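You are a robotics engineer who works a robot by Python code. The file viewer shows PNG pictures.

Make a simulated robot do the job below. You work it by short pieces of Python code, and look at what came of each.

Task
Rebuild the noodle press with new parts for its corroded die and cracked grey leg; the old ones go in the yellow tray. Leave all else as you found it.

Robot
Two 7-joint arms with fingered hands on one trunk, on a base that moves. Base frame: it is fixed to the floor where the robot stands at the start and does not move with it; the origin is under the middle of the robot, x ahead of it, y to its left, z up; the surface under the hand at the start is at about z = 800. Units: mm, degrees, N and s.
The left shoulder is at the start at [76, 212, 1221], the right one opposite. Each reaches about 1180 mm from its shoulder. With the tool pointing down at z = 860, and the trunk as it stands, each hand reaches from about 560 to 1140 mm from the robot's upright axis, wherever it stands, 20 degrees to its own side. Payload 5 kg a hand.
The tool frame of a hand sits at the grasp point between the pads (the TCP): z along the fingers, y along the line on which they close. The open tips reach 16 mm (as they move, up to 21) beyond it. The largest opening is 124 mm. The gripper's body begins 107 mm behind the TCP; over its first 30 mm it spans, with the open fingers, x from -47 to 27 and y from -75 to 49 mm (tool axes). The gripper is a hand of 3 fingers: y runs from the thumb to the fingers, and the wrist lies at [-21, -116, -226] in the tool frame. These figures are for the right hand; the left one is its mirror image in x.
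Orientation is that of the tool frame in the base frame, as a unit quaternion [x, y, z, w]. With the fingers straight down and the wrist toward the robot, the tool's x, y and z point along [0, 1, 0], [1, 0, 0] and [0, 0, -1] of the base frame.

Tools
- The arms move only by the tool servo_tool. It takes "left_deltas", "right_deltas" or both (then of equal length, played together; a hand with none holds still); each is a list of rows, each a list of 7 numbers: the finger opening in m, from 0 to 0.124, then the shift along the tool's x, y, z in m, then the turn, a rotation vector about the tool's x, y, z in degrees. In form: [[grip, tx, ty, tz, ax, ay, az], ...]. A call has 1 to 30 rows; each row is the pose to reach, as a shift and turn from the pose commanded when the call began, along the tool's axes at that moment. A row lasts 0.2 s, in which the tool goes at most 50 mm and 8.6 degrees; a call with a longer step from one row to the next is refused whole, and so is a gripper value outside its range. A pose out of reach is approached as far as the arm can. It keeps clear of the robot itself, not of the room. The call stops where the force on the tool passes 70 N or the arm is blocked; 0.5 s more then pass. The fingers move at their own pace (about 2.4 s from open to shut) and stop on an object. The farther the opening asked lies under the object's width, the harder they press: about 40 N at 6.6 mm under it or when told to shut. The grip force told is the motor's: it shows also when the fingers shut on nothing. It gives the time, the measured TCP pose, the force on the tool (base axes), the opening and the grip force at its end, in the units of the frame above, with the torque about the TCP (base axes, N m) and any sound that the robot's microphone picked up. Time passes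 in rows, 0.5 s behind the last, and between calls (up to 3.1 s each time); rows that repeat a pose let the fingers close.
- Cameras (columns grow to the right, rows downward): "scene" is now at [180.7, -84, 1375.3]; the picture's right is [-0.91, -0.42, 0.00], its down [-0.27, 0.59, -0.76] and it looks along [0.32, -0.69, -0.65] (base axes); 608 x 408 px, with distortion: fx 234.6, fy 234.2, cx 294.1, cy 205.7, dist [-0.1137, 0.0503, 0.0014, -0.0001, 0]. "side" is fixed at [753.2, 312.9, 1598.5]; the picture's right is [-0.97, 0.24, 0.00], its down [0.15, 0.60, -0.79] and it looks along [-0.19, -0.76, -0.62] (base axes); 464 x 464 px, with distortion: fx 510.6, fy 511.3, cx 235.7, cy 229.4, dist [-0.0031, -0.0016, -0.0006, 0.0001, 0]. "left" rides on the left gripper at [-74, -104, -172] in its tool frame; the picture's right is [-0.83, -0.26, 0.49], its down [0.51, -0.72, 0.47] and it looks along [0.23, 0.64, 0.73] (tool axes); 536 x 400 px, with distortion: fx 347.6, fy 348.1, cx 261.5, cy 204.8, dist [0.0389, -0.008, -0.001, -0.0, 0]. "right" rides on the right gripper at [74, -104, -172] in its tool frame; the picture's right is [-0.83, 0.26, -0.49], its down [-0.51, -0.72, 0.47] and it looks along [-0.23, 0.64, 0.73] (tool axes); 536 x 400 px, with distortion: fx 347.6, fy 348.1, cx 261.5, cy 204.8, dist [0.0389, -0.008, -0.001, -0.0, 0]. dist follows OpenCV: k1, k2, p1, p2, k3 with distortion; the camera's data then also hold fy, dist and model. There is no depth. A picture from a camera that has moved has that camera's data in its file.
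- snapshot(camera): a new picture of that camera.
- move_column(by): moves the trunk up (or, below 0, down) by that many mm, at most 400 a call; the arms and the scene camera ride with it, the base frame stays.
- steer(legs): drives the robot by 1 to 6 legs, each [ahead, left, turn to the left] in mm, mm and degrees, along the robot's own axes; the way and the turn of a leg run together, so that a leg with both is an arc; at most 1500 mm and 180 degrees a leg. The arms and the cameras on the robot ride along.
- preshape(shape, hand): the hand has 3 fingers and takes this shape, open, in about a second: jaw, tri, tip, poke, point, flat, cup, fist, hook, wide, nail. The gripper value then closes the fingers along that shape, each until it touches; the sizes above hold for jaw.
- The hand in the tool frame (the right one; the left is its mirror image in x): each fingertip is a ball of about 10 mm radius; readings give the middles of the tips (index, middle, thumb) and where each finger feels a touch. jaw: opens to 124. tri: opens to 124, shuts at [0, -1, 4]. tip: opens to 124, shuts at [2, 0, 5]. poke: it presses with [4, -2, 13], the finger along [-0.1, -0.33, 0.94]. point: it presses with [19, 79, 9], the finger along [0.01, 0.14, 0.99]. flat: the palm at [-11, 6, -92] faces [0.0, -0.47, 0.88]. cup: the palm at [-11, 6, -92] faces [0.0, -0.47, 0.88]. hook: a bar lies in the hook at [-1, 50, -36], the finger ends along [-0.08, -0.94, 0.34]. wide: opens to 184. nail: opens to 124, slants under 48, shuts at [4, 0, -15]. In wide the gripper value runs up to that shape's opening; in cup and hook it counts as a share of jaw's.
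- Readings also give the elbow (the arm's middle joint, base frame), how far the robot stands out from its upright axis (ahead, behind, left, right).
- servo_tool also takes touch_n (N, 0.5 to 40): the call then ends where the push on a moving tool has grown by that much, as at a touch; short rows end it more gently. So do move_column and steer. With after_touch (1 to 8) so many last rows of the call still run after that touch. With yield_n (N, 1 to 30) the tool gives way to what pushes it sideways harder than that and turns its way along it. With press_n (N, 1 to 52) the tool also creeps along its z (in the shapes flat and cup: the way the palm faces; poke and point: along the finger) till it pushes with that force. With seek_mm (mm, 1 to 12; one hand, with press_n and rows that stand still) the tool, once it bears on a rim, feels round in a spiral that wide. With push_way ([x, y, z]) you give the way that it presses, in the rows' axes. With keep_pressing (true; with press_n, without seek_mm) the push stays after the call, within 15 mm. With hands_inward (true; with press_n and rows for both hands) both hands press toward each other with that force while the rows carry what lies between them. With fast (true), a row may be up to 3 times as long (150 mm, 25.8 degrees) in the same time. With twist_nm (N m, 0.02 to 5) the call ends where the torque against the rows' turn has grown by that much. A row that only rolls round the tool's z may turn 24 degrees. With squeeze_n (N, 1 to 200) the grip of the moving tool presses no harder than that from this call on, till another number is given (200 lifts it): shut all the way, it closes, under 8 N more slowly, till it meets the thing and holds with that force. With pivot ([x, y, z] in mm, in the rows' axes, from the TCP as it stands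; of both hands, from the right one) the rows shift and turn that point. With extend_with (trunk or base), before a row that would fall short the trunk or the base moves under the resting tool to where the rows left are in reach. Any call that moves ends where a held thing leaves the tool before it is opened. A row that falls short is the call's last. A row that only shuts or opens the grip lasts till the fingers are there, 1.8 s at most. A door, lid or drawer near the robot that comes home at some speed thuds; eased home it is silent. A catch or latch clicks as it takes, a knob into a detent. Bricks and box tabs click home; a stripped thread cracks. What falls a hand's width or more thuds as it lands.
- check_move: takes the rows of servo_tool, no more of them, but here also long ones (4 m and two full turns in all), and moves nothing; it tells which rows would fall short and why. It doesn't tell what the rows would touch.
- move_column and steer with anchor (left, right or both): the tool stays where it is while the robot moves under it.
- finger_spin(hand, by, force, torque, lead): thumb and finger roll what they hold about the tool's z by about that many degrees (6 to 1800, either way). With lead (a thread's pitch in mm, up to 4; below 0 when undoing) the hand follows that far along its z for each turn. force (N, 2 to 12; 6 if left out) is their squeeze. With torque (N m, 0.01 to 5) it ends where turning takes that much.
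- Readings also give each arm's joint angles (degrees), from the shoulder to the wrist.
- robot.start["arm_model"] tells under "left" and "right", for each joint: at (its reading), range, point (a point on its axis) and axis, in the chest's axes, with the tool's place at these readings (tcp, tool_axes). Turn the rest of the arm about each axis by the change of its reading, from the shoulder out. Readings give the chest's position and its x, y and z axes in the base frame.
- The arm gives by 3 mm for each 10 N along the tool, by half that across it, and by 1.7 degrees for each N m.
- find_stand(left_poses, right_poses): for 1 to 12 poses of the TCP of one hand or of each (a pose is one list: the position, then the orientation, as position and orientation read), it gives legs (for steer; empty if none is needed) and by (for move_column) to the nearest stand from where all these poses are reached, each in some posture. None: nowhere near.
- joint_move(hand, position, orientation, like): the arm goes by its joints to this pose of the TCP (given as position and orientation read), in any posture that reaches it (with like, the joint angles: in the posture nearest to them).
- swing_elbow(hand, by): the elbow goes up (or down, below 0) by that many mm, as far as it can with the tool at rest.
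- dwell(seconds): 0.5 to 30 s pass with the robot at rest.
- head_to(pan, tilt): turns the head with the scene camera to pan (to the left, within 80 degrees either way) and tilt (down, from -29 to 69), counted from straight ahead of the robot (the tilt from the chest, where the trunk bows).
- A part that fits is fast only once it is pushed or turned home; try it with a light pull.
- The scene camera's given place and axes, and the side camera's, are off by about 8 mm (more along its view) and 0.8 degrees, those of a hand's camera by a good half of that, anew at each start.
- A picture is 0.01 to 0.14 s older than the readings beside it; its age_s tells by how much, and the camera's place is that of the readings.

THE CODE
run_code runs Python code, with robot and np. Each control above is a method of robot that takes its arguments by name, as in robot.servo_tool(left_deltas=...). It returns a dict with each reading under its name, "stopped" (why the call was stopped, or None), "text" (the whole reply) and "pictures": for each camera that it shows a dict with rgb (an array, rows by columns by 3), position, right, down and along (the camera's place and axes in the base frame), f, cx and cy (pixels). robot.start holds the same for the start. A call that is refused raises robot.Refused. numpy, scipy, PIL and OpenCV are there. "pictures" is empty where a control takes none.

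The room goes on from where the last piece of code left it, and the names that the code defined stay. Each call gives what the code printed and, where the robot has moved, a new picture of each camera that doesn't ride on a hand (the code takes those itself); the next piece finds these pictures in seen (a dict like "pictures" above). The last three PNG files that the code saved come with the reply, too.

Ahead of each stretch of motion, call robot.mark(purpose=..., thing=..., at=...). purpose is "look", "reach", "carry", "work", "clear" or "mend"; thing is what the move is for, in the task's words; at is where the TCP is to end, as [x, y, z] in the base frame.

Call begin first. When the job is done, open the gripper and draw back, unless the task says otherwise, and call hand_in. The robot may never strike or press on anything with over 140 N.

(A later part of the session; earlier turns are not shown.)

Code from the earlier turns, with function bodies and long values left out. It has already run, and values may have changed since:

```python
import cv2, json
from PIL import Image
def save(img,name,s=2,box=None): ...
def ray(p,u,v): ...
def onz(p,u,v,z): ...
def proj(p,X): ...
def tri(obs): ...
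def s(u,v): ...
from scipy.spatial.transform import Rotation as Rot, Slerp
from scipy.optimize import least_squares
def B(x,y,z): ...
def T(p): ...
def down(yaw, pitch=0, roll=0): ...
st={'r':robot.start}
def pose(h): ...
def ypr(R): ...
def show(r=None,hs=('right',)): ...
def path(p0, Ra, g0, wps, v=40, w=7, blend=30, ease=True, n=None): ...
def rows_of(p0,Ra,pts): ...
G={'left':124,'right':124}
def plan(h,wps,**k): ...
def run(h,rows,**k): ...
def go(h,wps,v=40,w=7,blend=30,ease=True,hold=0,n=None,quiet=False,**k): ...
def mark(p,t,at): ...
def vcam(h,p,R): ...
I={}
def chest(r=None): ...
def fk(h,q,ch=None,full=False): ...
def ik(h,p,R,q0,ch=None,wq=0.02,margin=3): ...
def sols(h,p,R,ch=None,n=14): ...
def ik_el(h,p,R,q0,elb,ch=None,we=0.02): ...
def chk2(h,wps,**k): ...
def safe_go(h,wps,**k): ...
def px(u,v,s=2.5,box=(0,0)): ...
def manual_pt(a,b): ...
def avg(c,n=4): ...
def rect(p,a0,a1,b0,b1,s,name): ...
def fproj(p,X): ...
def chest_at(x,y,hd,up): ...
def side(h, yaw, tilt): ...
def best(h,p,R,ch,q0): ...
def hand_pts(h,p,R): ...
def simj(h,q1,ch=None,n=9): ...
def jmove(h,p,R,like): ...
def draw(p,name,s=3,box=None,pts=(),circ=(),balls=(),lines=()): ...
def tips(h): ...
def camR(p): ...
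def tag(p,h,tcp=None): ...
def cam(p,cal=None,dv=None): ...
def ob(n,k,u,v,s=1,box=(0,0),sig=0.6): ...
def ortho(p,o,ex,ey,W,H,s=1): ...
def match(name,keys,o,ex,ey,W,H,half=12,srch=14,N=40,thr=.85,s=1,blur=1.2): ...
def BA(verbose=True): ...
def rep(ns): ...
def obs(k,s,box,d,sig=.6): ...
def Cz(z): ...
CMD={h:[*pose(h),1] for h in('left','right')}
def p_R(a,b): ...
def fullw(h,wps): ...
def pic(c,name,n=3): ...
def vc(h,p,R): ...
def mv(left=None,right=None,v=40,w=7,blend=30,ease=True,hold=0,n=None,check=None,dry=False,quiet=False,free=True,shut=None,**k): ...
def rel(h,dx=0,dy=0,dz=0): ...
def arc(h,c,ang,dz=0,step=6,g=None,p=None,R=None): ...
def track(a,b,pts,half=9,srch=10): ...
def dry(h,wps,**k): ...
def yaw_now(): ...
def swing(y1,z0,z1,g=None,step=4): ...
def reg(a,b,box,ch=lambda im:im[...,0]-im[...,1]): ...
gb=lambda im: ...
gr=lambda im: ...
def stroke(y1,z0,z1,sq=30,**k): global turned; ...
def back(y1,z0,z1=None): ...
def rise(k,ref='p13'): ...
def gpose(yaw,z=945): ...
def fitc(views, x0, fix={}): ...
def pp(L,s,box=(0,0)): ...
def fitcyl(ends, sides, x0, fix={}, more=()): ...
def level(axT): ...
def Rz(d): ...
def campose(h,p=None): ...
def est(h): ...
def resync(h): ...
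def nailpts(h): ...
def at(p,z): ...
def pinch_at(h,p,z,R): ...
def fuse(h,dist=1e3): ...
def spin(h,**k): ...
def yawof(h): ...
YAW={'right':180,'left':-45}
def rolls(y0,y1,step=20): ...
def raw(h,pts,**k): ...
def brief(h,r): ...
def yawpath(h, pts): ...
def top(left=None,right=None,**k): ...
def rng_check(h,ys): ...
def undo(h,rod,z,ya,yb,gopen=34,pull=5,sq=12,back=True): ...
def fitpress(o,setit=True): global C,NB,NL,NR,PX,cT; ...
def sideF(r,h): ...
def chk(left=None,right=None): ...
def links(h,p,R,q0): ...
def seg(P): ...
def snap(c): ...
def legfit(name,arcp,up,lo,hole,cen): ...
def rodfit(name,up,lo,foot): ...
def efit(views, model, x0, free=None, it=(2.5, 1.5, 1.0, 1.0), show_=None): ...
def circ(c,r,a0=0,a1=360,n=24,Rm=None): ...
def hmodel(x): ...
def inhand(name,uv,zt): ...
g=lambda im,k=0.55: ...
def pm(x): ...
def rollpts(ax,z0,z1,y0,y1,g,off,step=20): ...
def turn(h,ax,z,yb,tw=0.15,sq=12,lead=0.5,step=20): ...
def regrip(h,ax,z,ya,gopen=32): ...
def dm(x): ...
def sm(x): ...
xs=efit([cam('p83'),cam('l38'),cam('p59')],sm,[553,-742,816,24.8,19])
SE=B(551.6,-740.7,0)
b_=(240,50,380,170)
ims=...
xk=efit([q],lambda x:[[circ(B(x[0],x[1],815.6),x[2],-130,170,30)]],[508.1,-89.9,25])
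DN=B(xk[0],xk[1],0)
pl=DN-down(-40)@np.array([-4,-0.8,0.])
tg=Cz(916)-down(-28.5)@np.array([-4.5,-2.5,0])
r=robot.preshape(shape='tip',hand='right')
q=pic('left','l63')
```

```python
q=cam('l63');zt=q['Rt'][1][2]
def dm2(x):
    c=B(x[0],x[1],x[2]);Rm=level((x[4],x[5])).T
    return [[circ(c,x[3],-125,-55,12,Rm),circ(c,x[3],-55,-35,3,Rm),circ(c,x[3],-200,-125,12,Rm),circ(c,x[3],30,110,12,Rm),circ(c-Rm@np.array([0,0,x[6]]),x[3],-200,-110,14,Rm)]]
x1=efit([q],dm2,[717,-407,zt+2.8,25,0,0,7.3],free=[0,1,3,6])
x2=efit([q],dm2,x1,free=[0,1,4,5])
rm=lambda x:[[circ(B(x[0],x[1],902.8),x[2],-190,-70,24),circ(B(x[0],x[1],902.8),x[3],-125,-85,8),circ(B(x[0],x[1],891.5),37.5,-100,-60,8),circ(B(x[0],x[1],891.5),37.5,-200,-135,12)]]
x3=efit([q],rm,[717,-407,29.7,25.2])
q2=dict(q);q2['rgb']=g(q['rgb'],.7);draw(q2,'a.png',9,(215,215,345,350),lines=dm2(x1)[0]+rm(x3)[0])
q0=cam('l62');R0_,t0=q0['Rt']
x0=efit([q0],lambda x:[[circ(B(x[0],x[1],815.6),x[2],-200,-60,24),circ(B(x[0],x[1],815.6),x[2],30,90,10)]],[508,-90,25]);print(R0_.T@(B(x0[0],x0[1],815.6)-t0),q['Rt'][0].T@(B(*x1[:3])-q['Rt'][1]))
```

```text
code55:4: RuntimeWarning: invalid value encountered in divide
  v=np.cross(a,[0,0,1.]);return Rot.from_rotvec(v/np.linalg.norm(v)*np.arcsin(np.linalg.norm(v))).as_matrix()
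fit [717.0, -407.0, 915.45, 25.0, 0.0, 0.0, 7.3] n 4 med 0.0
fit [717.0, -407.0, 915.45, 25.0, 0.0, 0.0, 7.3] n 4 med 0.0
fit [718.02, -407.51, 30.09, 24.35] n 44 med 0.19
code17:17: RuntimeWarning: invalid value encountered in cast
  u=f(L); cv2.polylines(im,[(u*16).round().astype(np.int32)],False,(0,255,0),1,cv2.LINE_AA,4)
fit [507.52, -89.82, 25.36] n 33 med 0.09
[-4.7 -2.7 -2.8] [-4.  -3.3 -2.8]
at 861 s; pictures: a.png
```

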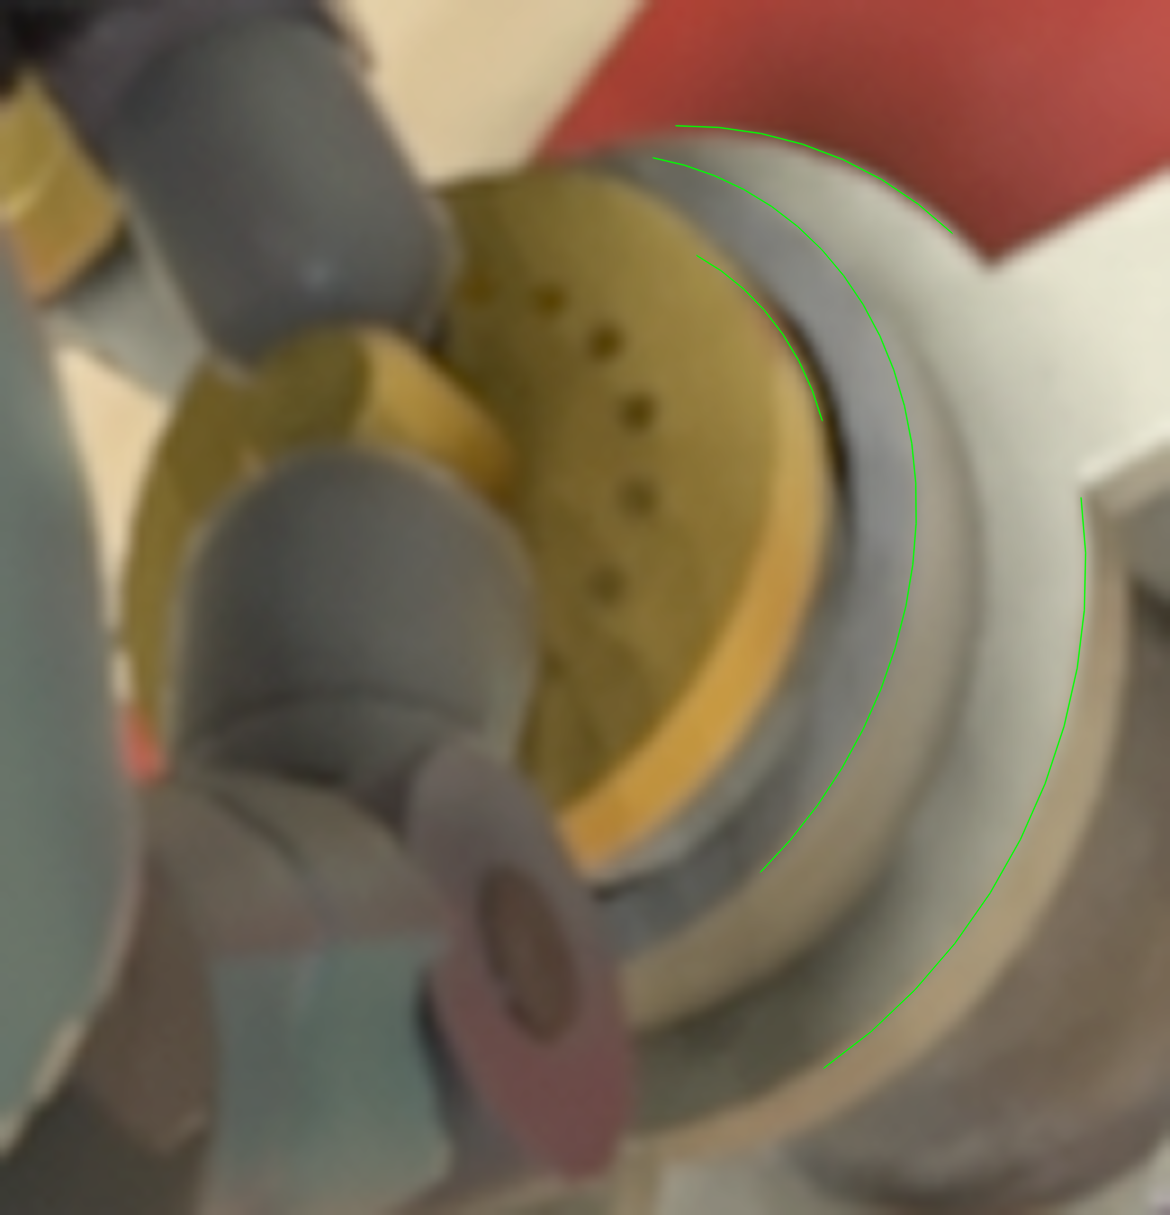

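```python
RV=lambda a,b:Rot.from_rotvec(B(np.radians(a),np.radians(b),0)).as_matrix()
def dm2(x):
    c=B(x[0],x[1],x[2]);Rm=RV(x[4],x[5])
    return [[circ(c,x[3],-62,-35,7,Rm),circ(c,x[3],-185,-105,14,Rm),circ(c,x[3],35,100,12,Rm),circ(c-Rm@np.array([0,0,x[6]]),x[3],-185,-115,14,Rm)]]
x1=efit([q],dm2,[717,-407,zt+2.8,25,0,0,7.3],free=[0,1,3,6])
x2=efit([q],dm2,x1,free=[0,1,3,4,5,6])
H0=[onz(q0,*p_,815.6)-B(x0[0],x0[1],815.6) for p_ in pp([(466,387),(513,398),(551,429),(574,476),(575,535),(555,596)],6,(190,180))]
print([round(float(np.linalg.norm(h)),1) for h in H0])
H1=pp([(480,288),(548,298),(604,342),(636,411),(637,495),(607,584)],9,(215,215))
def f(x):
    Rm=RV(x[2],x[3])@Rz(x[4]);piv=B(x[0],x[1],zt+15.2);return (fproj(q,np.array([piv+Rm@(h-[0,0,12.4]) for h in H0]))-H1).ravel()
s_=least_squares(lambda x:np.r_[f(x),0.05*x[2:4]],[717,-407,0,0,11.]);print(s_.x.round(2),s_.fun.round(1))
draw(q2,'a.png',9,(215,215,345,350),lines=dm2(x2)[0]+[circ(B(x3[0],x3[1],902.8),25.3,-200,-60)])
```

```text
fit [717.27, -408.18, 915.45, 24.76, 0.0, 0.0, 8.01] n 41 med 0.16
fit [716.52, -407.95, 915.45, 24.51, 3.81, 2.95, 7.67] n 48 med 0.11
[15.9, 15.8, 15.7, 15.8, 15.7, 15.7]
[ 717.3 -407.6    1.9    4.3   12.6] [-0.1 -0.1  0.   0.2 -0.   0.   0.1 -0.2  0.  -0.  -0.1  0.1  0.1  0.2]
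at 861 s; pictures: a.png
```

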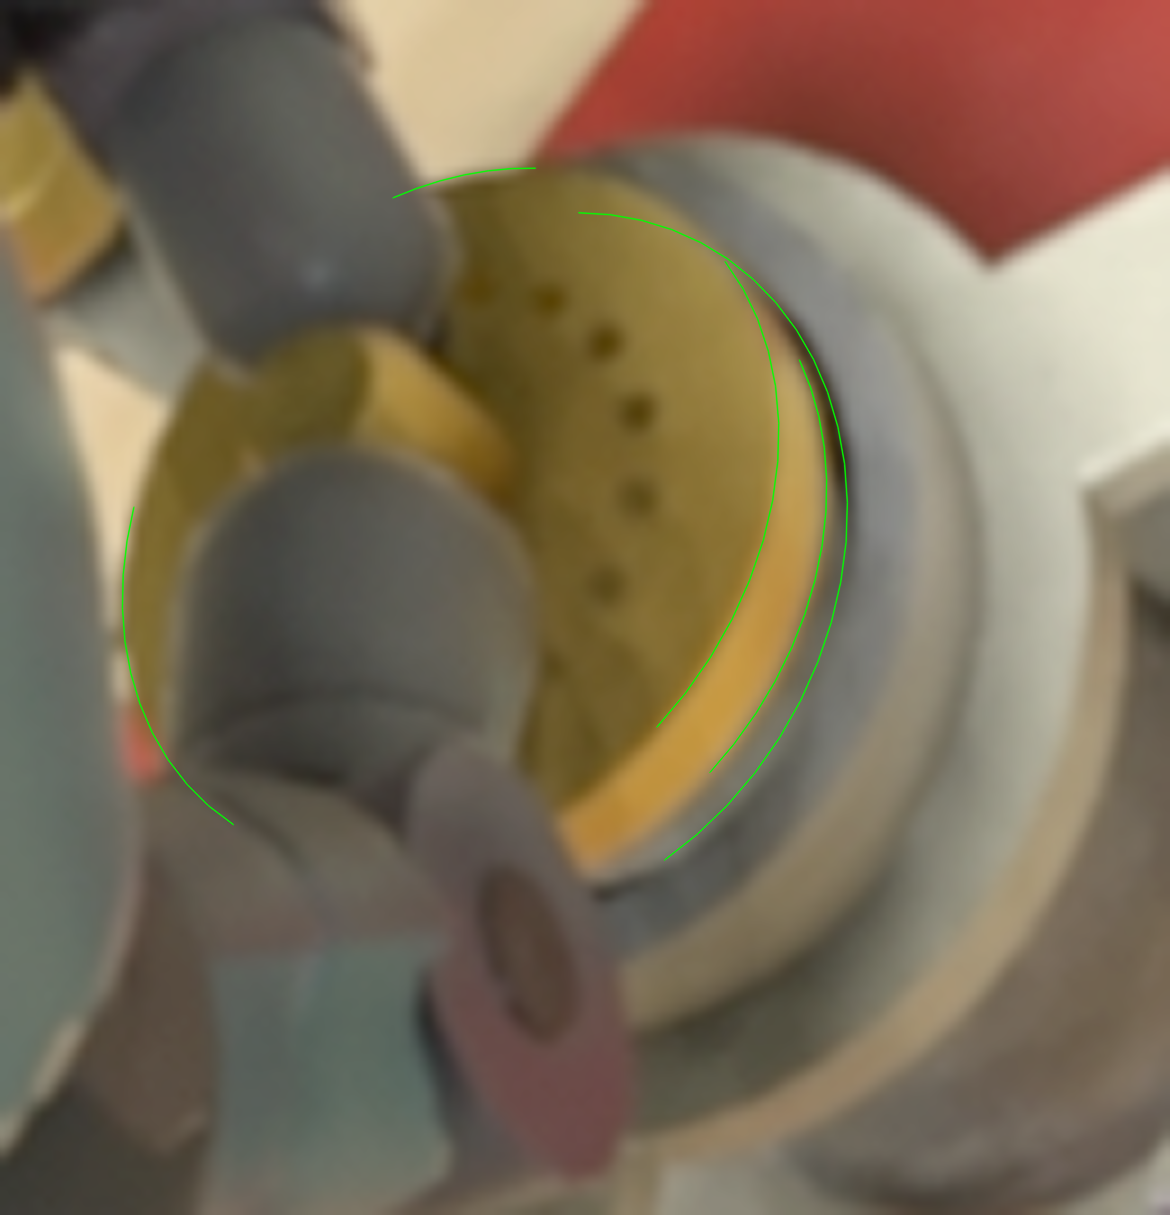

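```python
fuse('left',0)
pe=est('left')[0];cb=B(716.1,-407.2,zt+2.8-7.7)
Rc=RV(-2.8,-3.5);d_=(cb+Rc@(pe-cb))-pe+B(1.7,-0.5,-1.5);print(T(d_))
r=mv(left=[(CMD['left'][0]+d_,Rc@CMD['left'][1],0)],v=3,w=2,hold=1,ease=False,free=False)
q=pic('left','l64');zt=q['Rt'][1][2]
x1=efit([q],dm2,[717.8,-407.7,zt+2.5,24.55,0,0,7.7],free=[0,1])
x2=efit([q],dm2,x1,free=[0,1,3,4,5,6])
x3=efit([q],lambda x:[rm([x[0],x[1],29.8,25.3])[0][i] for i in()] or [[rm([x[0],x[1],29.8,25.3])[0][i] for i in(0,2,3)]],[717.8,-407.7])
q2=dict(q);q2['rgb']=g(q['rgb'],.7);draw(q2,'a.png',9,(215,215,345,350),lines=dm2(x2)[0]+[circ(B(x3[0],x3[1],902.8),25.3,-200,-60)])
print(T(est('left')[0]),T(CMD['left'][0]))
```

```text
[ 1.4 -0.3 -1.3]
left T [ 722.1 -405.   912.9] ypr [-28.6   4.   -0.4] F_T [ 0.2  0.2 -0.8] tq [-0.05, 0.0, -0.03] gap 6.6 gf 9.1 q [86.1, 19.4, -87.4, 87.7, 37.2, -59.4, 58.7] elbT [ 483.2   98.  1180.7]
time_s: 864.3 | left_touch: [[-5.2, 4.0, -14.8], -, [-3.0, -9.3, -15.8]] | left joints allow a turn about the tool's z of: [140.0, -150.0]
fit [716.85, -407.32, 915.89, 24.55, 0.0, 0.0, 7.7] n 35 med 0.37
fit [716.94, -407.3, 915.89, 24.76, -0.23, -1.4, 7.26] n 42 med 0.1
fit [718.25, -408.24] n 40 med 0.2
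[ 722.  -404.9  913.4] [ 722.8 -404.9  912.9]
at 868 s; pictures: scene, side, a.png
```

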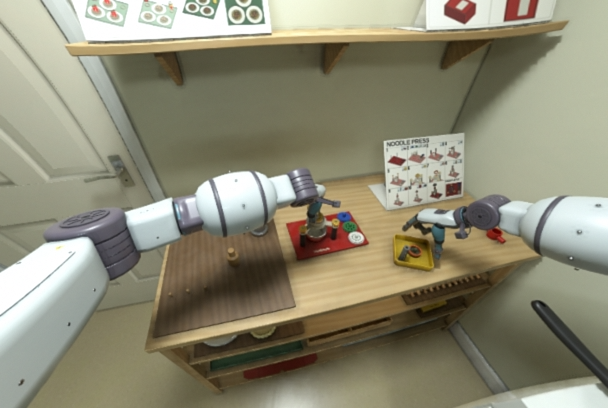

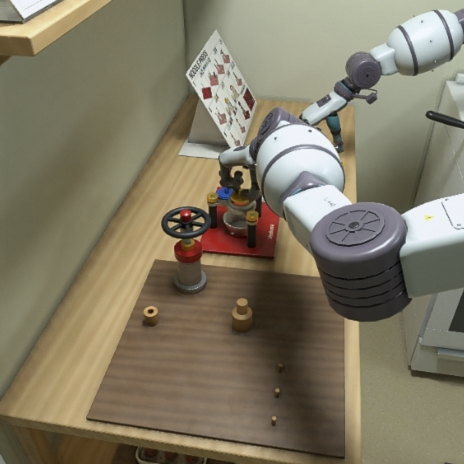

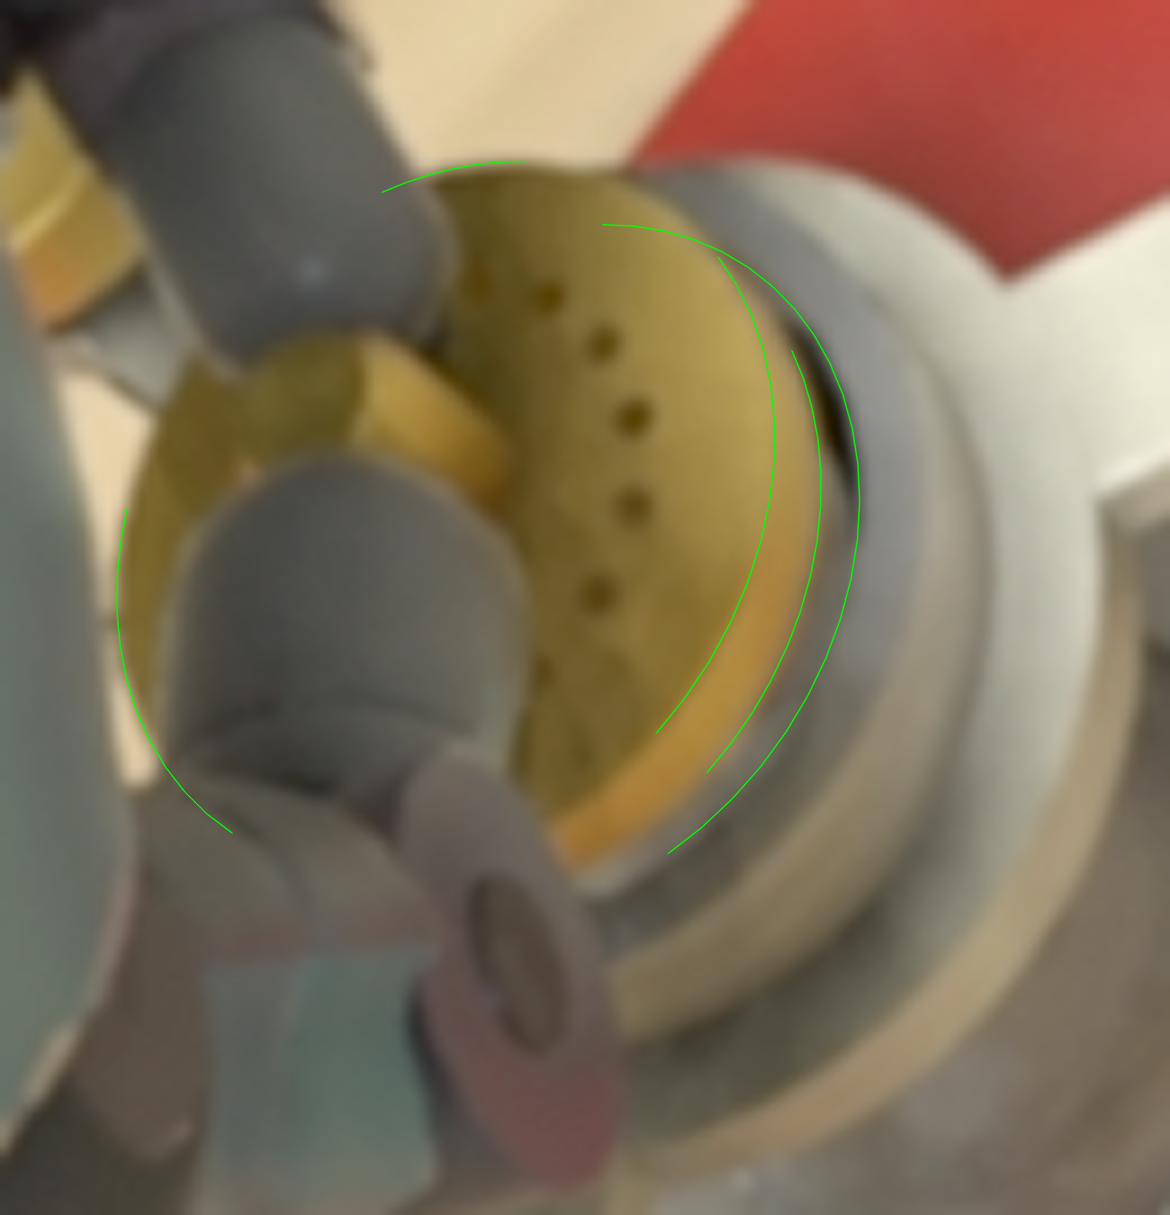

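```python
p_=rel('left',0.7,-0.8,0);R_=CMD['left'][1];z0=p_[2]
zs=z0-np.array([1,2.5,3.8,5,6.2,7.5,9.5,11.5,13,14.3,15.6,16.9,18.2,19.5])
r=raw('left',[(at(p_,z),R_,0) for z in zs],touch_n=3);show(r,('left',))
q=pic('left','l65');save(g(q['rgb'],.7),'a.png',9,(215,215,345,350))
```

```text
STOPPED: stopped in row 11 (left hand): the force on the tool changed by as much as was asked; the commanded pose now lies on the row's line, as far along as the tool got
left T [ 724.3 -405.5  900.4] ypr [-28.6   4.   -0.4] F_T [-0.3  0.2  0.5] tq [0.01, 0.01, 0.03] gap 3.7 gf 9.2 q [85.6, 19.1, -87.9, 86.6, 36.7, -58.3, 58.9] elbT [ 477.6   96.7 1171.3]
time_s: 872.7 | left_touch: [[-5.8, 3.5, -6.0], -, [-5.9, -8.9, -5.6]] | left joints allow a turn about the tool's z of: [130.0, -150.0] | stopped in row 11 (left hand): the force on the tool changed by as much as was asked; the commanded pose now lies on the row's line, as far along as the tool got
at 875 s; pictures: scene, side, a.png
```

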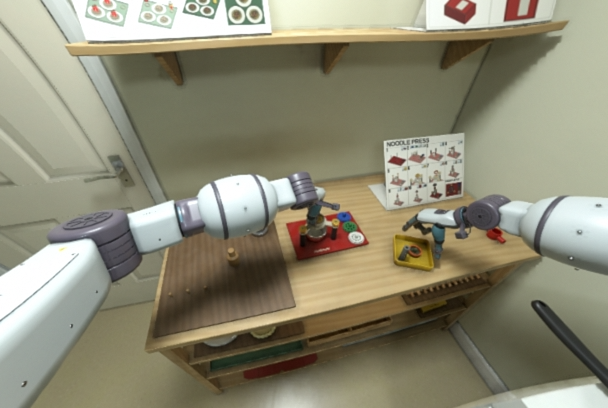

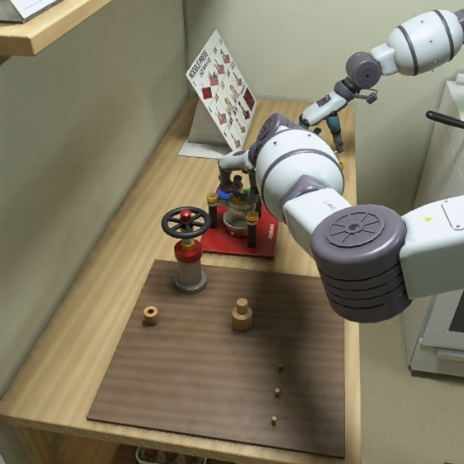

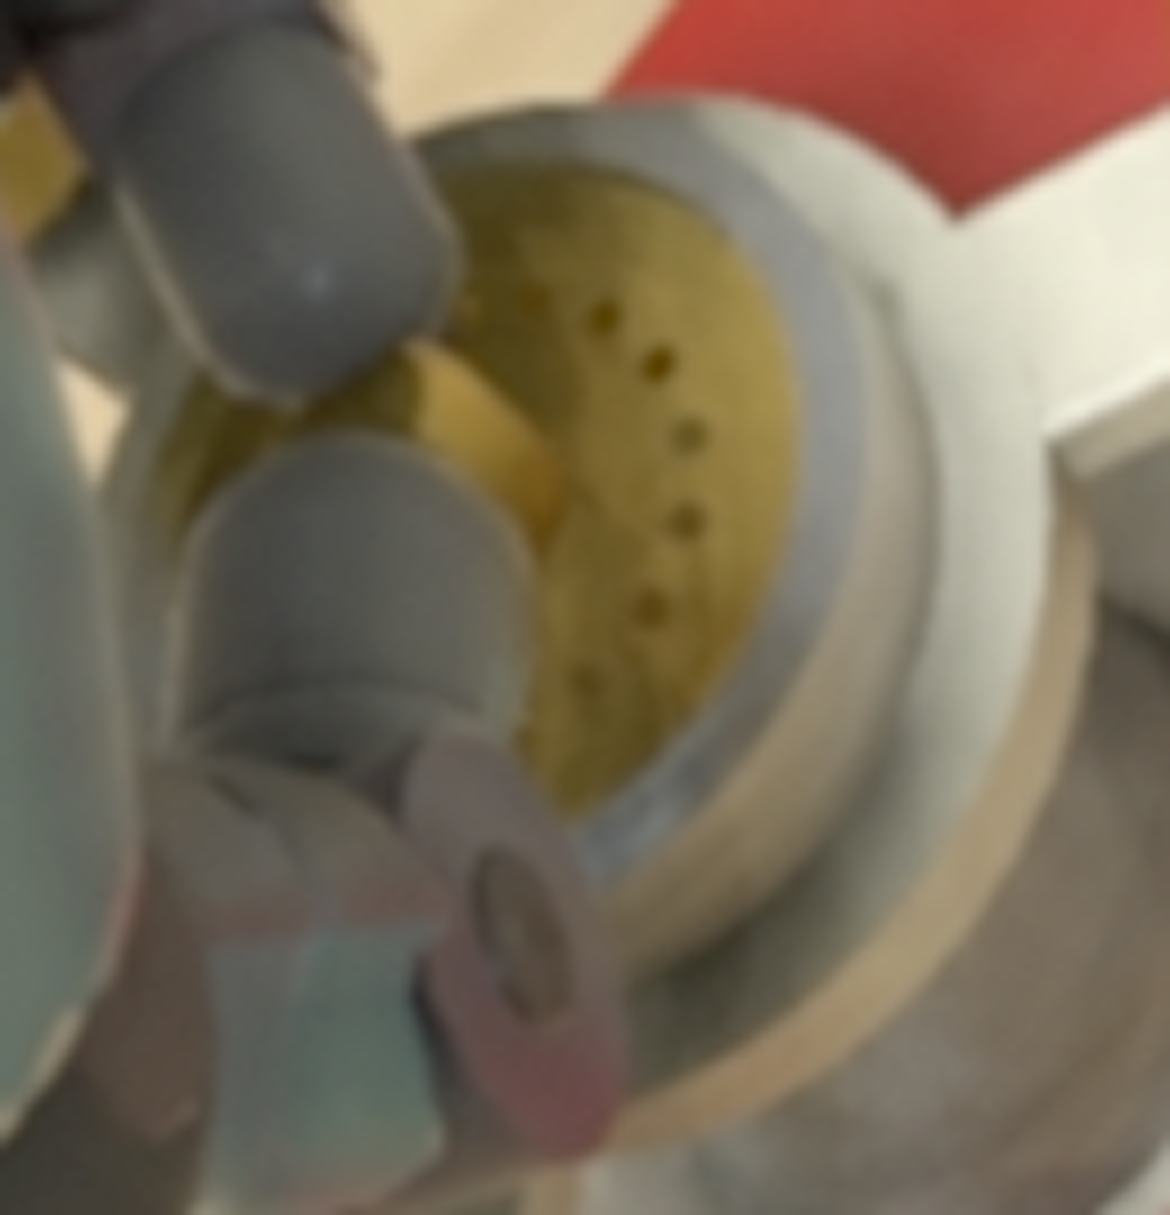

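```python
p0,R0_=CMD['left'][:2]
mark('clear','new die',at(p0,950))
r=raw('left',[(p0,R0_,0),(p0,R0_,22)]);resync('left');YAW['left']=ypr(CMD['left'][1])[0]
pr=SE-down(16)@np.array([1,0,0.])
mark('reach','seal',at(pr,824))
r=top(left=[(at(p0,950),-28.5,30),(B(640,-290,945),-33,40),(B(625,-262,930),-35,40)],right=[(at(pr,862),16,75),(at(pr,842),16,60)],v=18,hold=2);print(r['right_fingertips'])
q=pic('left','l66');save(g(q['rgb'],.8),'b.png',8,(240,40,380,170))
q=pic('right','p85');draw(q,'a.png',6,(170,190,350,370),circ=[(at(SE,818.5),24.5)])
print(T(est('right')[0]),T(CMD['right'][0]))
```

```text
left T [ 623.5 -262.3  930.2] ypr [-34.4  -0.   -0.5] F_T [-0.7 -1.  -0.2] tq [-0.01, -0.02, 0.0] gap 39.9 gf 0.1 q [86.2, 38.6, -88.2, 111.3, 42.1, -61.4, 55.1] elbT [ 439.3  250.2 1201.7]
right T [ 551.8 -741.3  841.7] ypr [16.  -0.1 -0.1] F_T [ 0.3 -0.2  0.5] tq [0.0, 0.0, 0.02] gap 61.5 gf 0.1 q [81.0, 75.1, -92.2, 94.6, 83.2, -27.2, -3.8] elbT [  55.3 -853.6 1269.8]
time_s: 881.1 | left_mean force: [0.04, 0.04, -0.07] | right_mean force: [0.23, 0.4, -0.33] | left joints allow a turn about the tool's z of: [210.0, -120.0] | right joints allow a turn about the tool's z of: [0.0, 0.0]
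[[-0.2, 39.3, 4.7], [-10.8, -3.8, -57.1], [-0.1, -40.0, 3.9]]
[ 551.7 -742.   842. ] [ 551.8 -741.8  842. ]
at 881 s; pictures: scene, side, b.png, a.png
```

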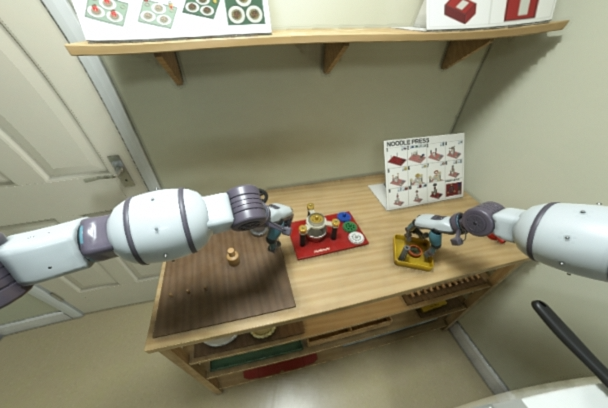

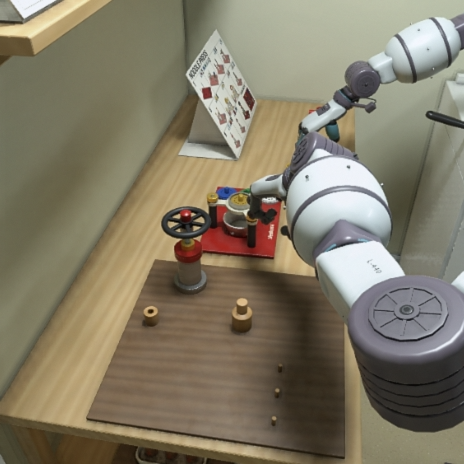

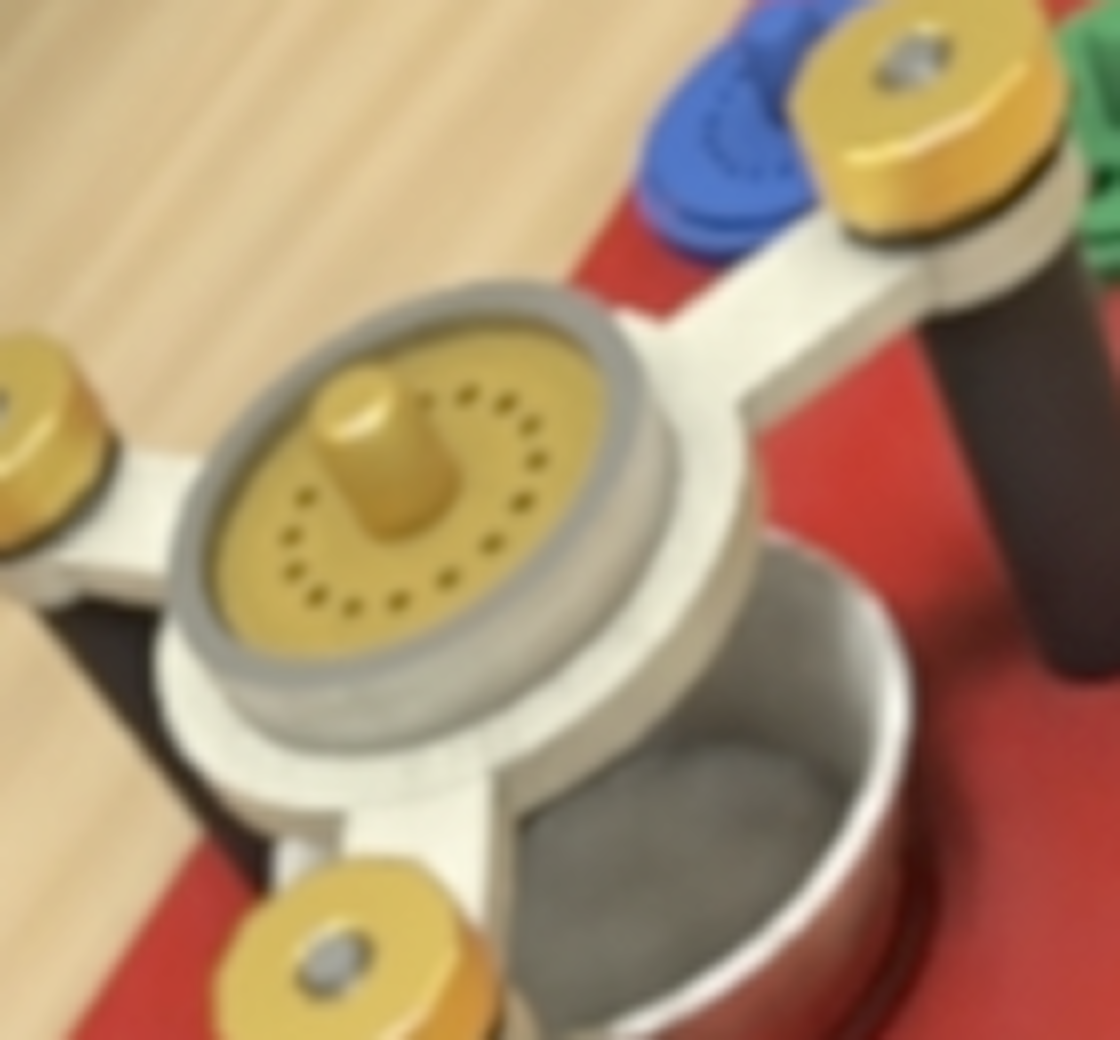

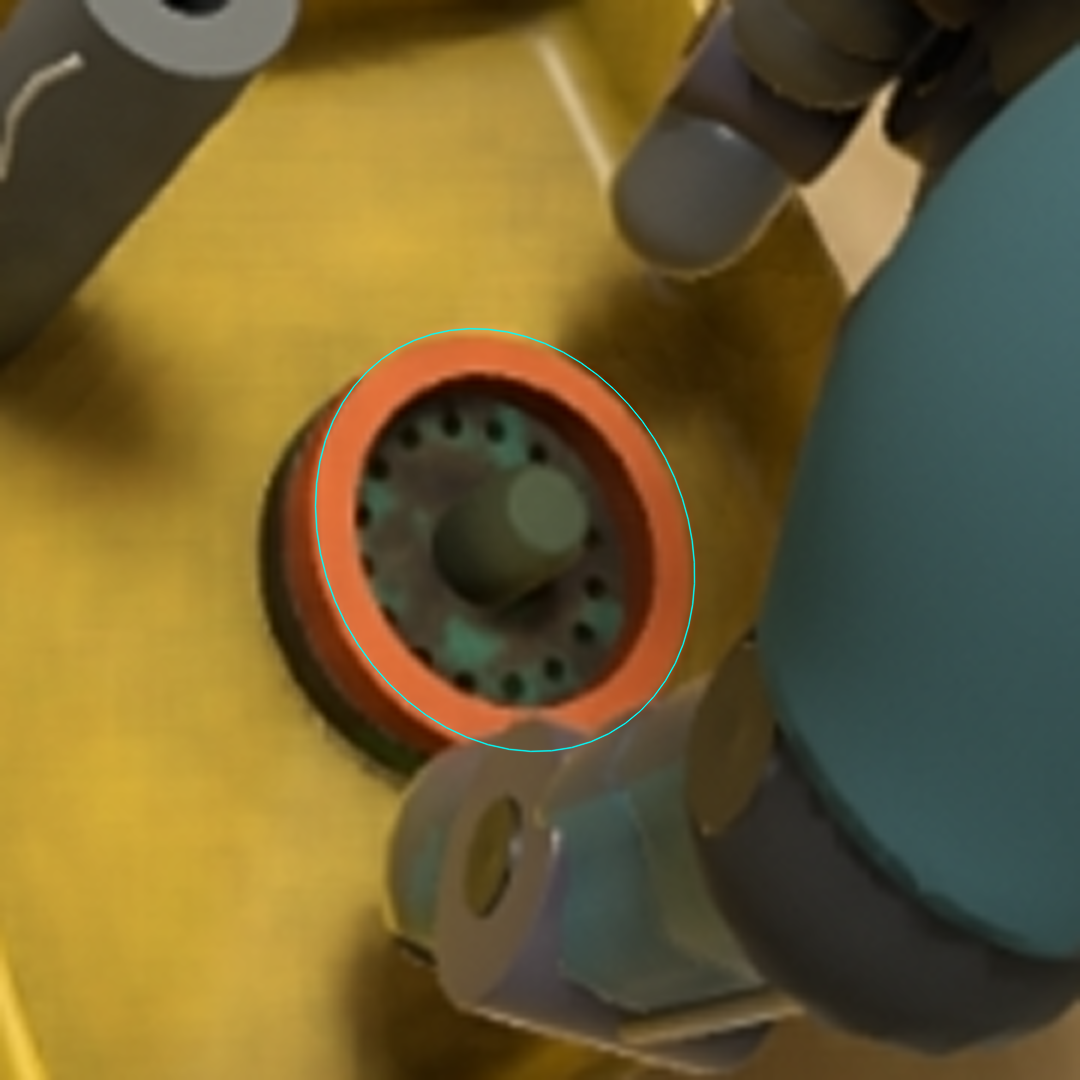

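```python
q=cam('l66')
hm=lambda x:[[circ(B(x[0],x[1],902.8),29.8,-130,50,24),circ(B(x[0],x[1],902.8),29.8,60,220,20),circ(B(x[0],x[1],902.8),25.3,60,230,20)]]
xr=efit([q],hm,[717.8,-407.6])
Hh_=pp([(428,402),(467,396),(504,404),(528,425),(537,461),(524,502),(491,544),(449,580),(399,602),(352,609),(316,597),(293,572),(290,537),(307,497)],8,(240,40))
print(fitc([(q,Hh_)],[xr[0],xr[1],900,15.7],fix={'x':xr[0],'y':xr[1]}),fitc([(q,Hh_)],[xr[0],xr[1],900,15.6],fix={'r':15.5}))
print(T(onz(q,*px(356,402,8,(240,40)),915)))
def sm(x):
    c=B(x[0],x[1],x[2])
    a=[circ(c,x[3],-130,150,28),circ(c,x[4],0,350,30)]
    return [[circ(c,x[3],0,350,36),circ(c,x[4],0,350,30)],[circ(c,x[3],110,280,20),circ(c,x[4],110,280,20)],[circ(c,x[3],200,350,20),circ(c,x[4],200,350,20)],a,a,[circ(c,x[3],110,280,20),circ(c,x[4],110,280,20)],[circ(c,x[3],0,350,36),circ(c,x[4],0,350,30)]]
xs=efit([cam(k) for k in('p83','l38','p59','p84','p85','l39','p39')],sm,xs)
xs2=efit([cam('p85')],lambda x:[sm(x)[3]],xs,free=[0,1])
draw(cam('p85'),'a.png',11,(205,235,295,330),lines=[circ(B(xs2[0],xs2[1],xs2[2]-d),24.5,100,230,20) for d in(0,7,14)])
```

```text
fit [716.96, -407.36] n 63 med 0.1
(array([ 717. , -407.4,  899. ,   15.5]), 0.2) (array([ 716.9, -407.6,  898.9,   15.5]), 0.09)
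[ 715.7 -407.5  915. ]
fit [551.36, -740.67, 818.52, 24.41, 19.23] n 324 med 0.29
fit [550.73, -740.75, 818.52, 24.41, 19.23] n 58 med 0.1
at 881 s; pictures: a.png
```

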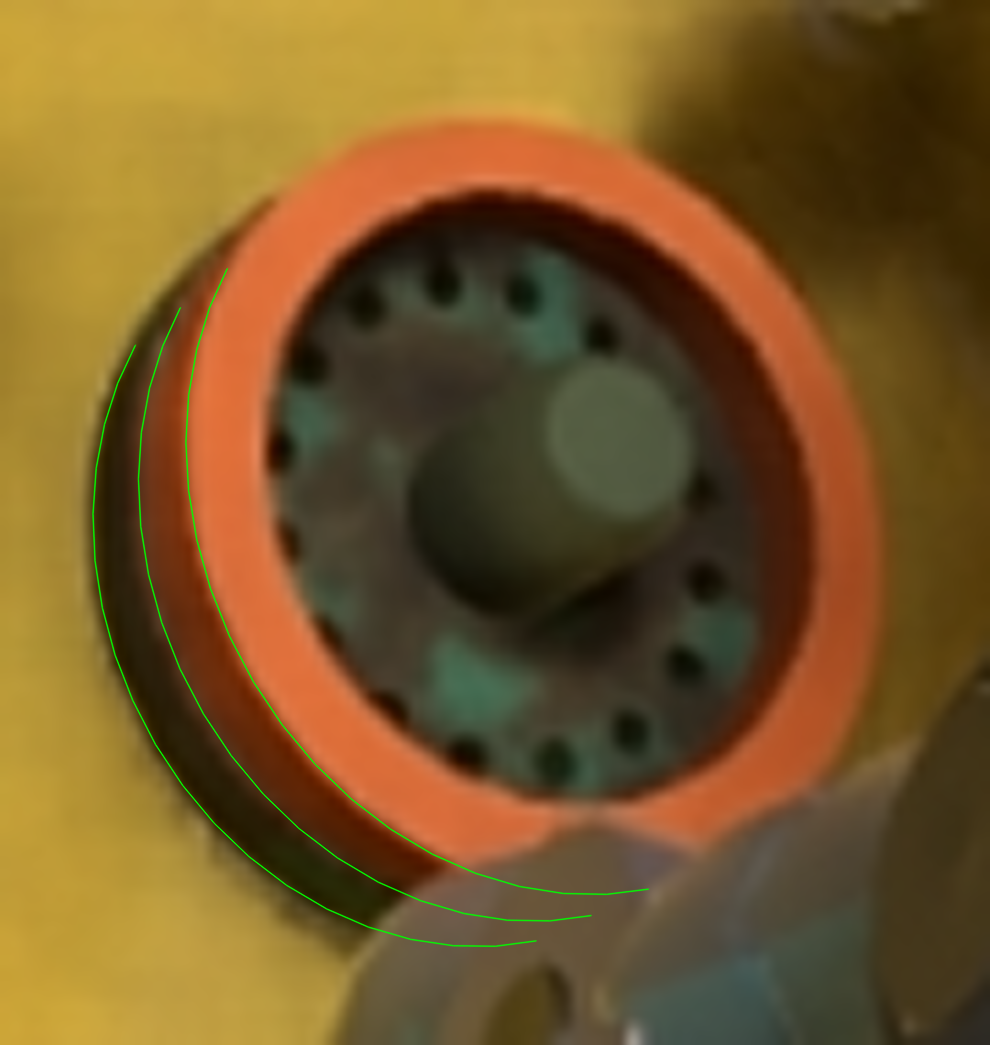

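```python
SE=B(551.0,-740.7,0);pr=SE.copy()
r=top(right=[(at(pr,832),16,58),(at(pr,823.8),16,56)],v=7,touch_n=3,hold=1,quiet=True);brief('right',r);print(r.get('right_touch'))
if not r['stopped']:
    P_=CMD['right'][:2];r=raw('right',[(*P_,56),(*P_,0),(*P_,0),(*P_,0)],squeeze_n=5);show(r);print(r['right_fingertips'])
    zgs=est('right')[0][2];print(zgs)
    q=pic('right','p86')
    mark('carry','seal',Cz(915))
    if r['right_finger_gap']>40:
        r=top(right=[(rel('right',dz=22),16,0)],v=7,quiet=True);brief('right',r);print(r.get('right_touch'),r['right_fingertips'])
q=pic('right','p87');draw(q,'a.png',6,(170,190,350,370),circ=[(at(SE,818.3+22),24.5)]);draw(cam('p86'),'b.png',6,(170,190,350,370),circ=[(at(SE,818.3),24.5)])
```

```text
right T [ 551.6 -739.3  824.4] yaw 16.0 mF [-0.2 -0.4  0.2] tq [-0.04, 0.01, 0.03] gap 56.9 t 882.5 None []
None
right T [ 551.7 -739.2  824.4] ypr [16.  -0.1 -0.1] F_T [-0.  -0.7  0. ] tq [0.0, 0.0, -0.01] gap 45.2 gf 4.6 q [79.5, 74.2, -92.4, 93.6, 82.4, -25.6, -3.5] elbT [  61.7 -855.9 1262.3]
time_s: 884.2 | left_mean force: [-0.04, -0.06, 0.14] | right_mean force: [-0.07, 0.02, 0.17] | right_touch: [[-0.1, 23.2, 5.4], -, [0.5, -24.8, 5.0]] | right joints allow a turn about the tool's z of: [0.0, 0.0]
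[[0.6, 30.2, 5.0], [-12.7, -4.7, -64.8], [-0.5, -33.0, 3.2]]
824.1308019851376
right T [ 552.1 -740.4  847.1] yaw 16.0 mF [-0.4  0.4 -0.7] tq [0.01, -0.02, -0.02] gap 43.4 t 885.5 None []
[[0.5, 22.6, 5.4], None, [0.9, -24.1, 5.2]] [[0.6, 30.2, 5.0], [-13.1, -4.0, -68.3], [0.2, -33.0, 3.9]]
at 886 s; pictures: scene, side, a.png, b.png
```

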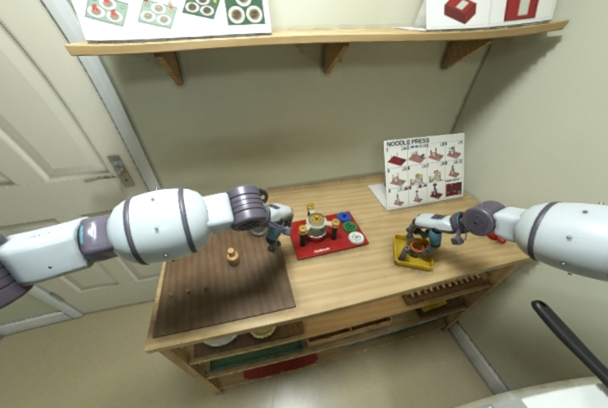

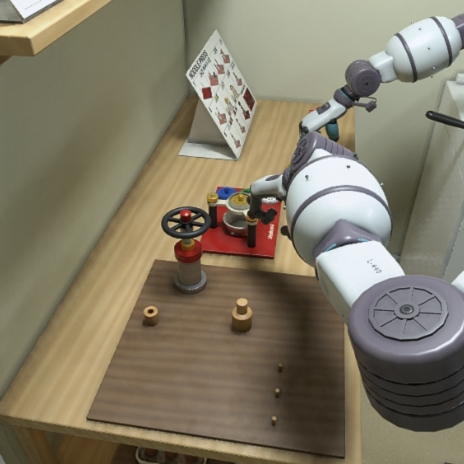

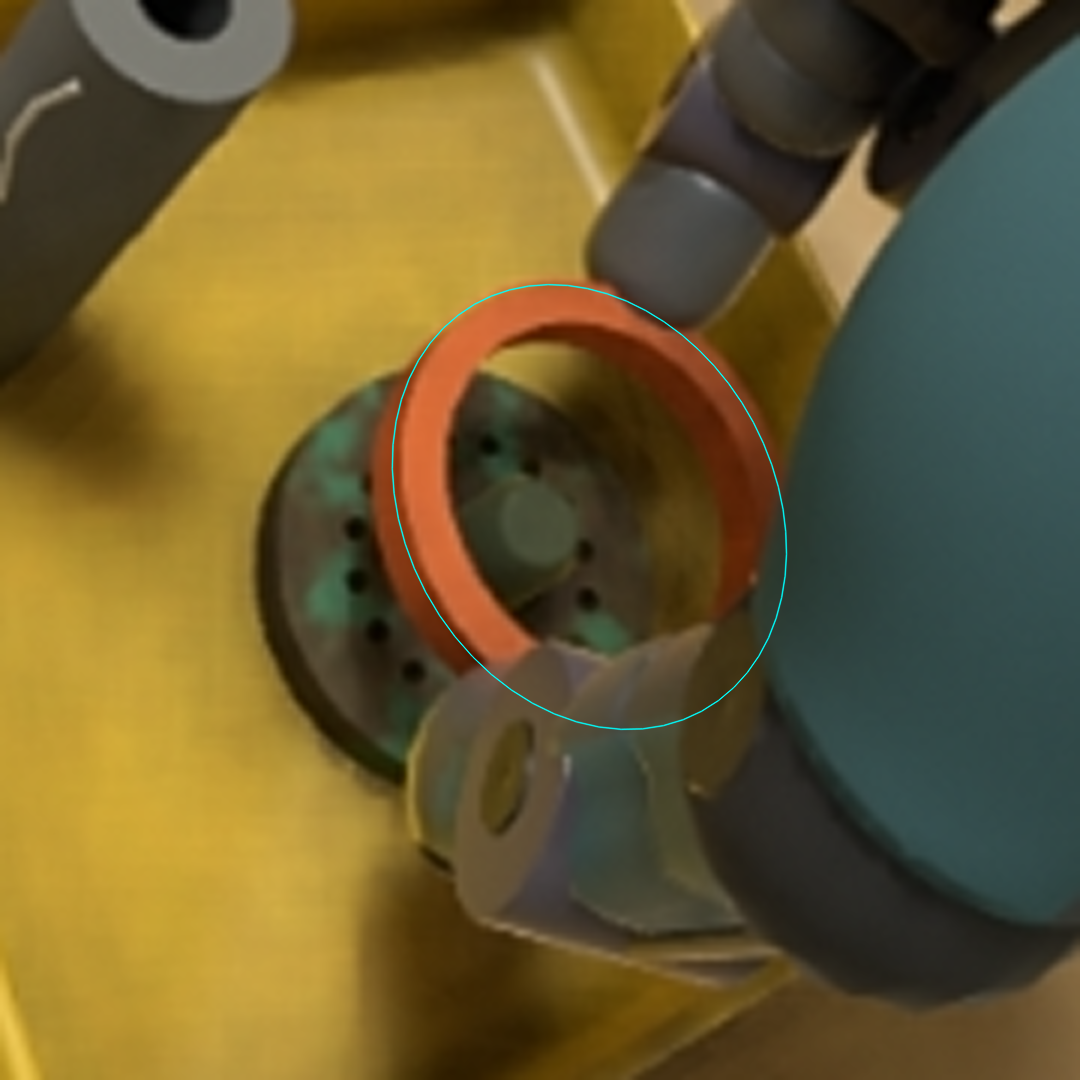

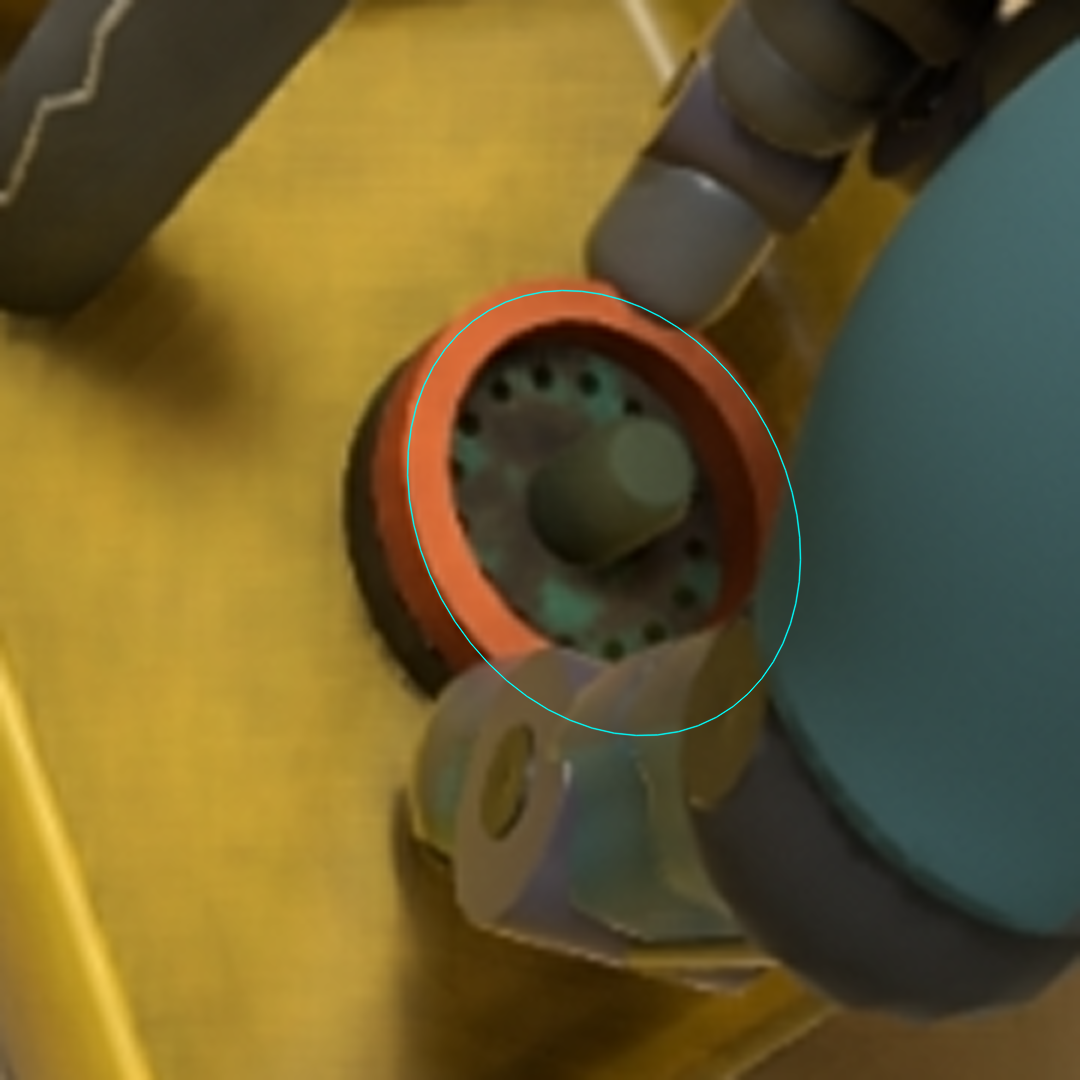

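```python
CH=B(717.5,-407.5,0)
tg=at(CH,921)-down(31.5)@np.array([0.4,-1.0,0])
r=top(right=[(rel('right',dz=70),18,0),(B(650,-560,955),26,0),(at(tg,948),31.5,0),(at(tg,921),31.5,0)],v=36,hold=1);print(r['right_fingertips'])
qa=pic('right','p88');qb=pic('left','l67')
def sm2(x):
    c=B(x[0],x[1],x[2]);Rm=RV(x[3],x[4]);b=c-Rm@np.array([0,0,7.])
    return [[circ(c,24.4,55,185,24,Rm),circ(c,19.23,-20,190,30,Rm),circ(b,24.4,125,185,10,Rm)],[circ(c,24.4,70,200,20,Rm),circ(c,19.23,-120,200,30,Rm),circ(c,24.4,-110,-10,14,Rm),circ(b,24.4,90,190,14,Rm)]]
zt=qa['Rt'][1][2]
xs=efit([qa,qb],sm2,[717.5,-407.5,zt-5.6,0,0])
rm2=lambda x:[[circ(B(x[0],x[1],902.8+x[2]),29.8,100,190,16),circ(B(x[0],x[1],891.5+x[2]),37.5,140,200,10)],[circ(B(x[0],x[1],902.8+x[2]),29.8,80,220,20),circ(B(x[0],x[1],891.5+x[2]),37.5,140,215,10),circ(B(x[0],x[1],891.5+x[2]),37.5,70,105,6)]]
xr=efit([qa,qb],rm2,[717.5,-407.5,0])
draw(qa,'a.png',6,(170,190,350,370),lines=sm2(xs)[0]+rm2(xr)[0]);draw(qb,'b.png',8,(240,30,380,160),lines=sm2(xs)[1]+rm2(xr)[1])
print(T(est('right')[0]),T(CMD['right'][0]))
```

```text
right T [ 719.9 -409.7  921.5] ypr [31.3  0.3 -0.3] F_T [ 0.5 -0.1  0.5] tq [-0.01, 0.0, -0.04] gap 43.4 gf 5.5 q [89.8, 44.9, -89.5, 92.5, 69.0, -43.0, 14.0] elbT [ 279.7 -743.8 1232.2]
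time_s: 889.0 | right_touch: [[0.2, 22.7, 4.9], -, [1.0, -23.2, 5.5]] | right joints allow a turn about the tool's z of: [160.0, -170.0]
[[0.6, 30.2, 5.0], [-13.1, -4.0, -68.3], [0.2, -33.0, 3.9]]
fit [717.09, -408.71, 916.73, 1.76, -9.65] n 92 med 0.25
fit [717.55, -406.83, 1.35] n 58 med 0.1
[ 719.8 -408.4  921.5] [ 718.7 -407.5  921.1]
at 889 s; pictures: scene, side, a.png, b.png
```

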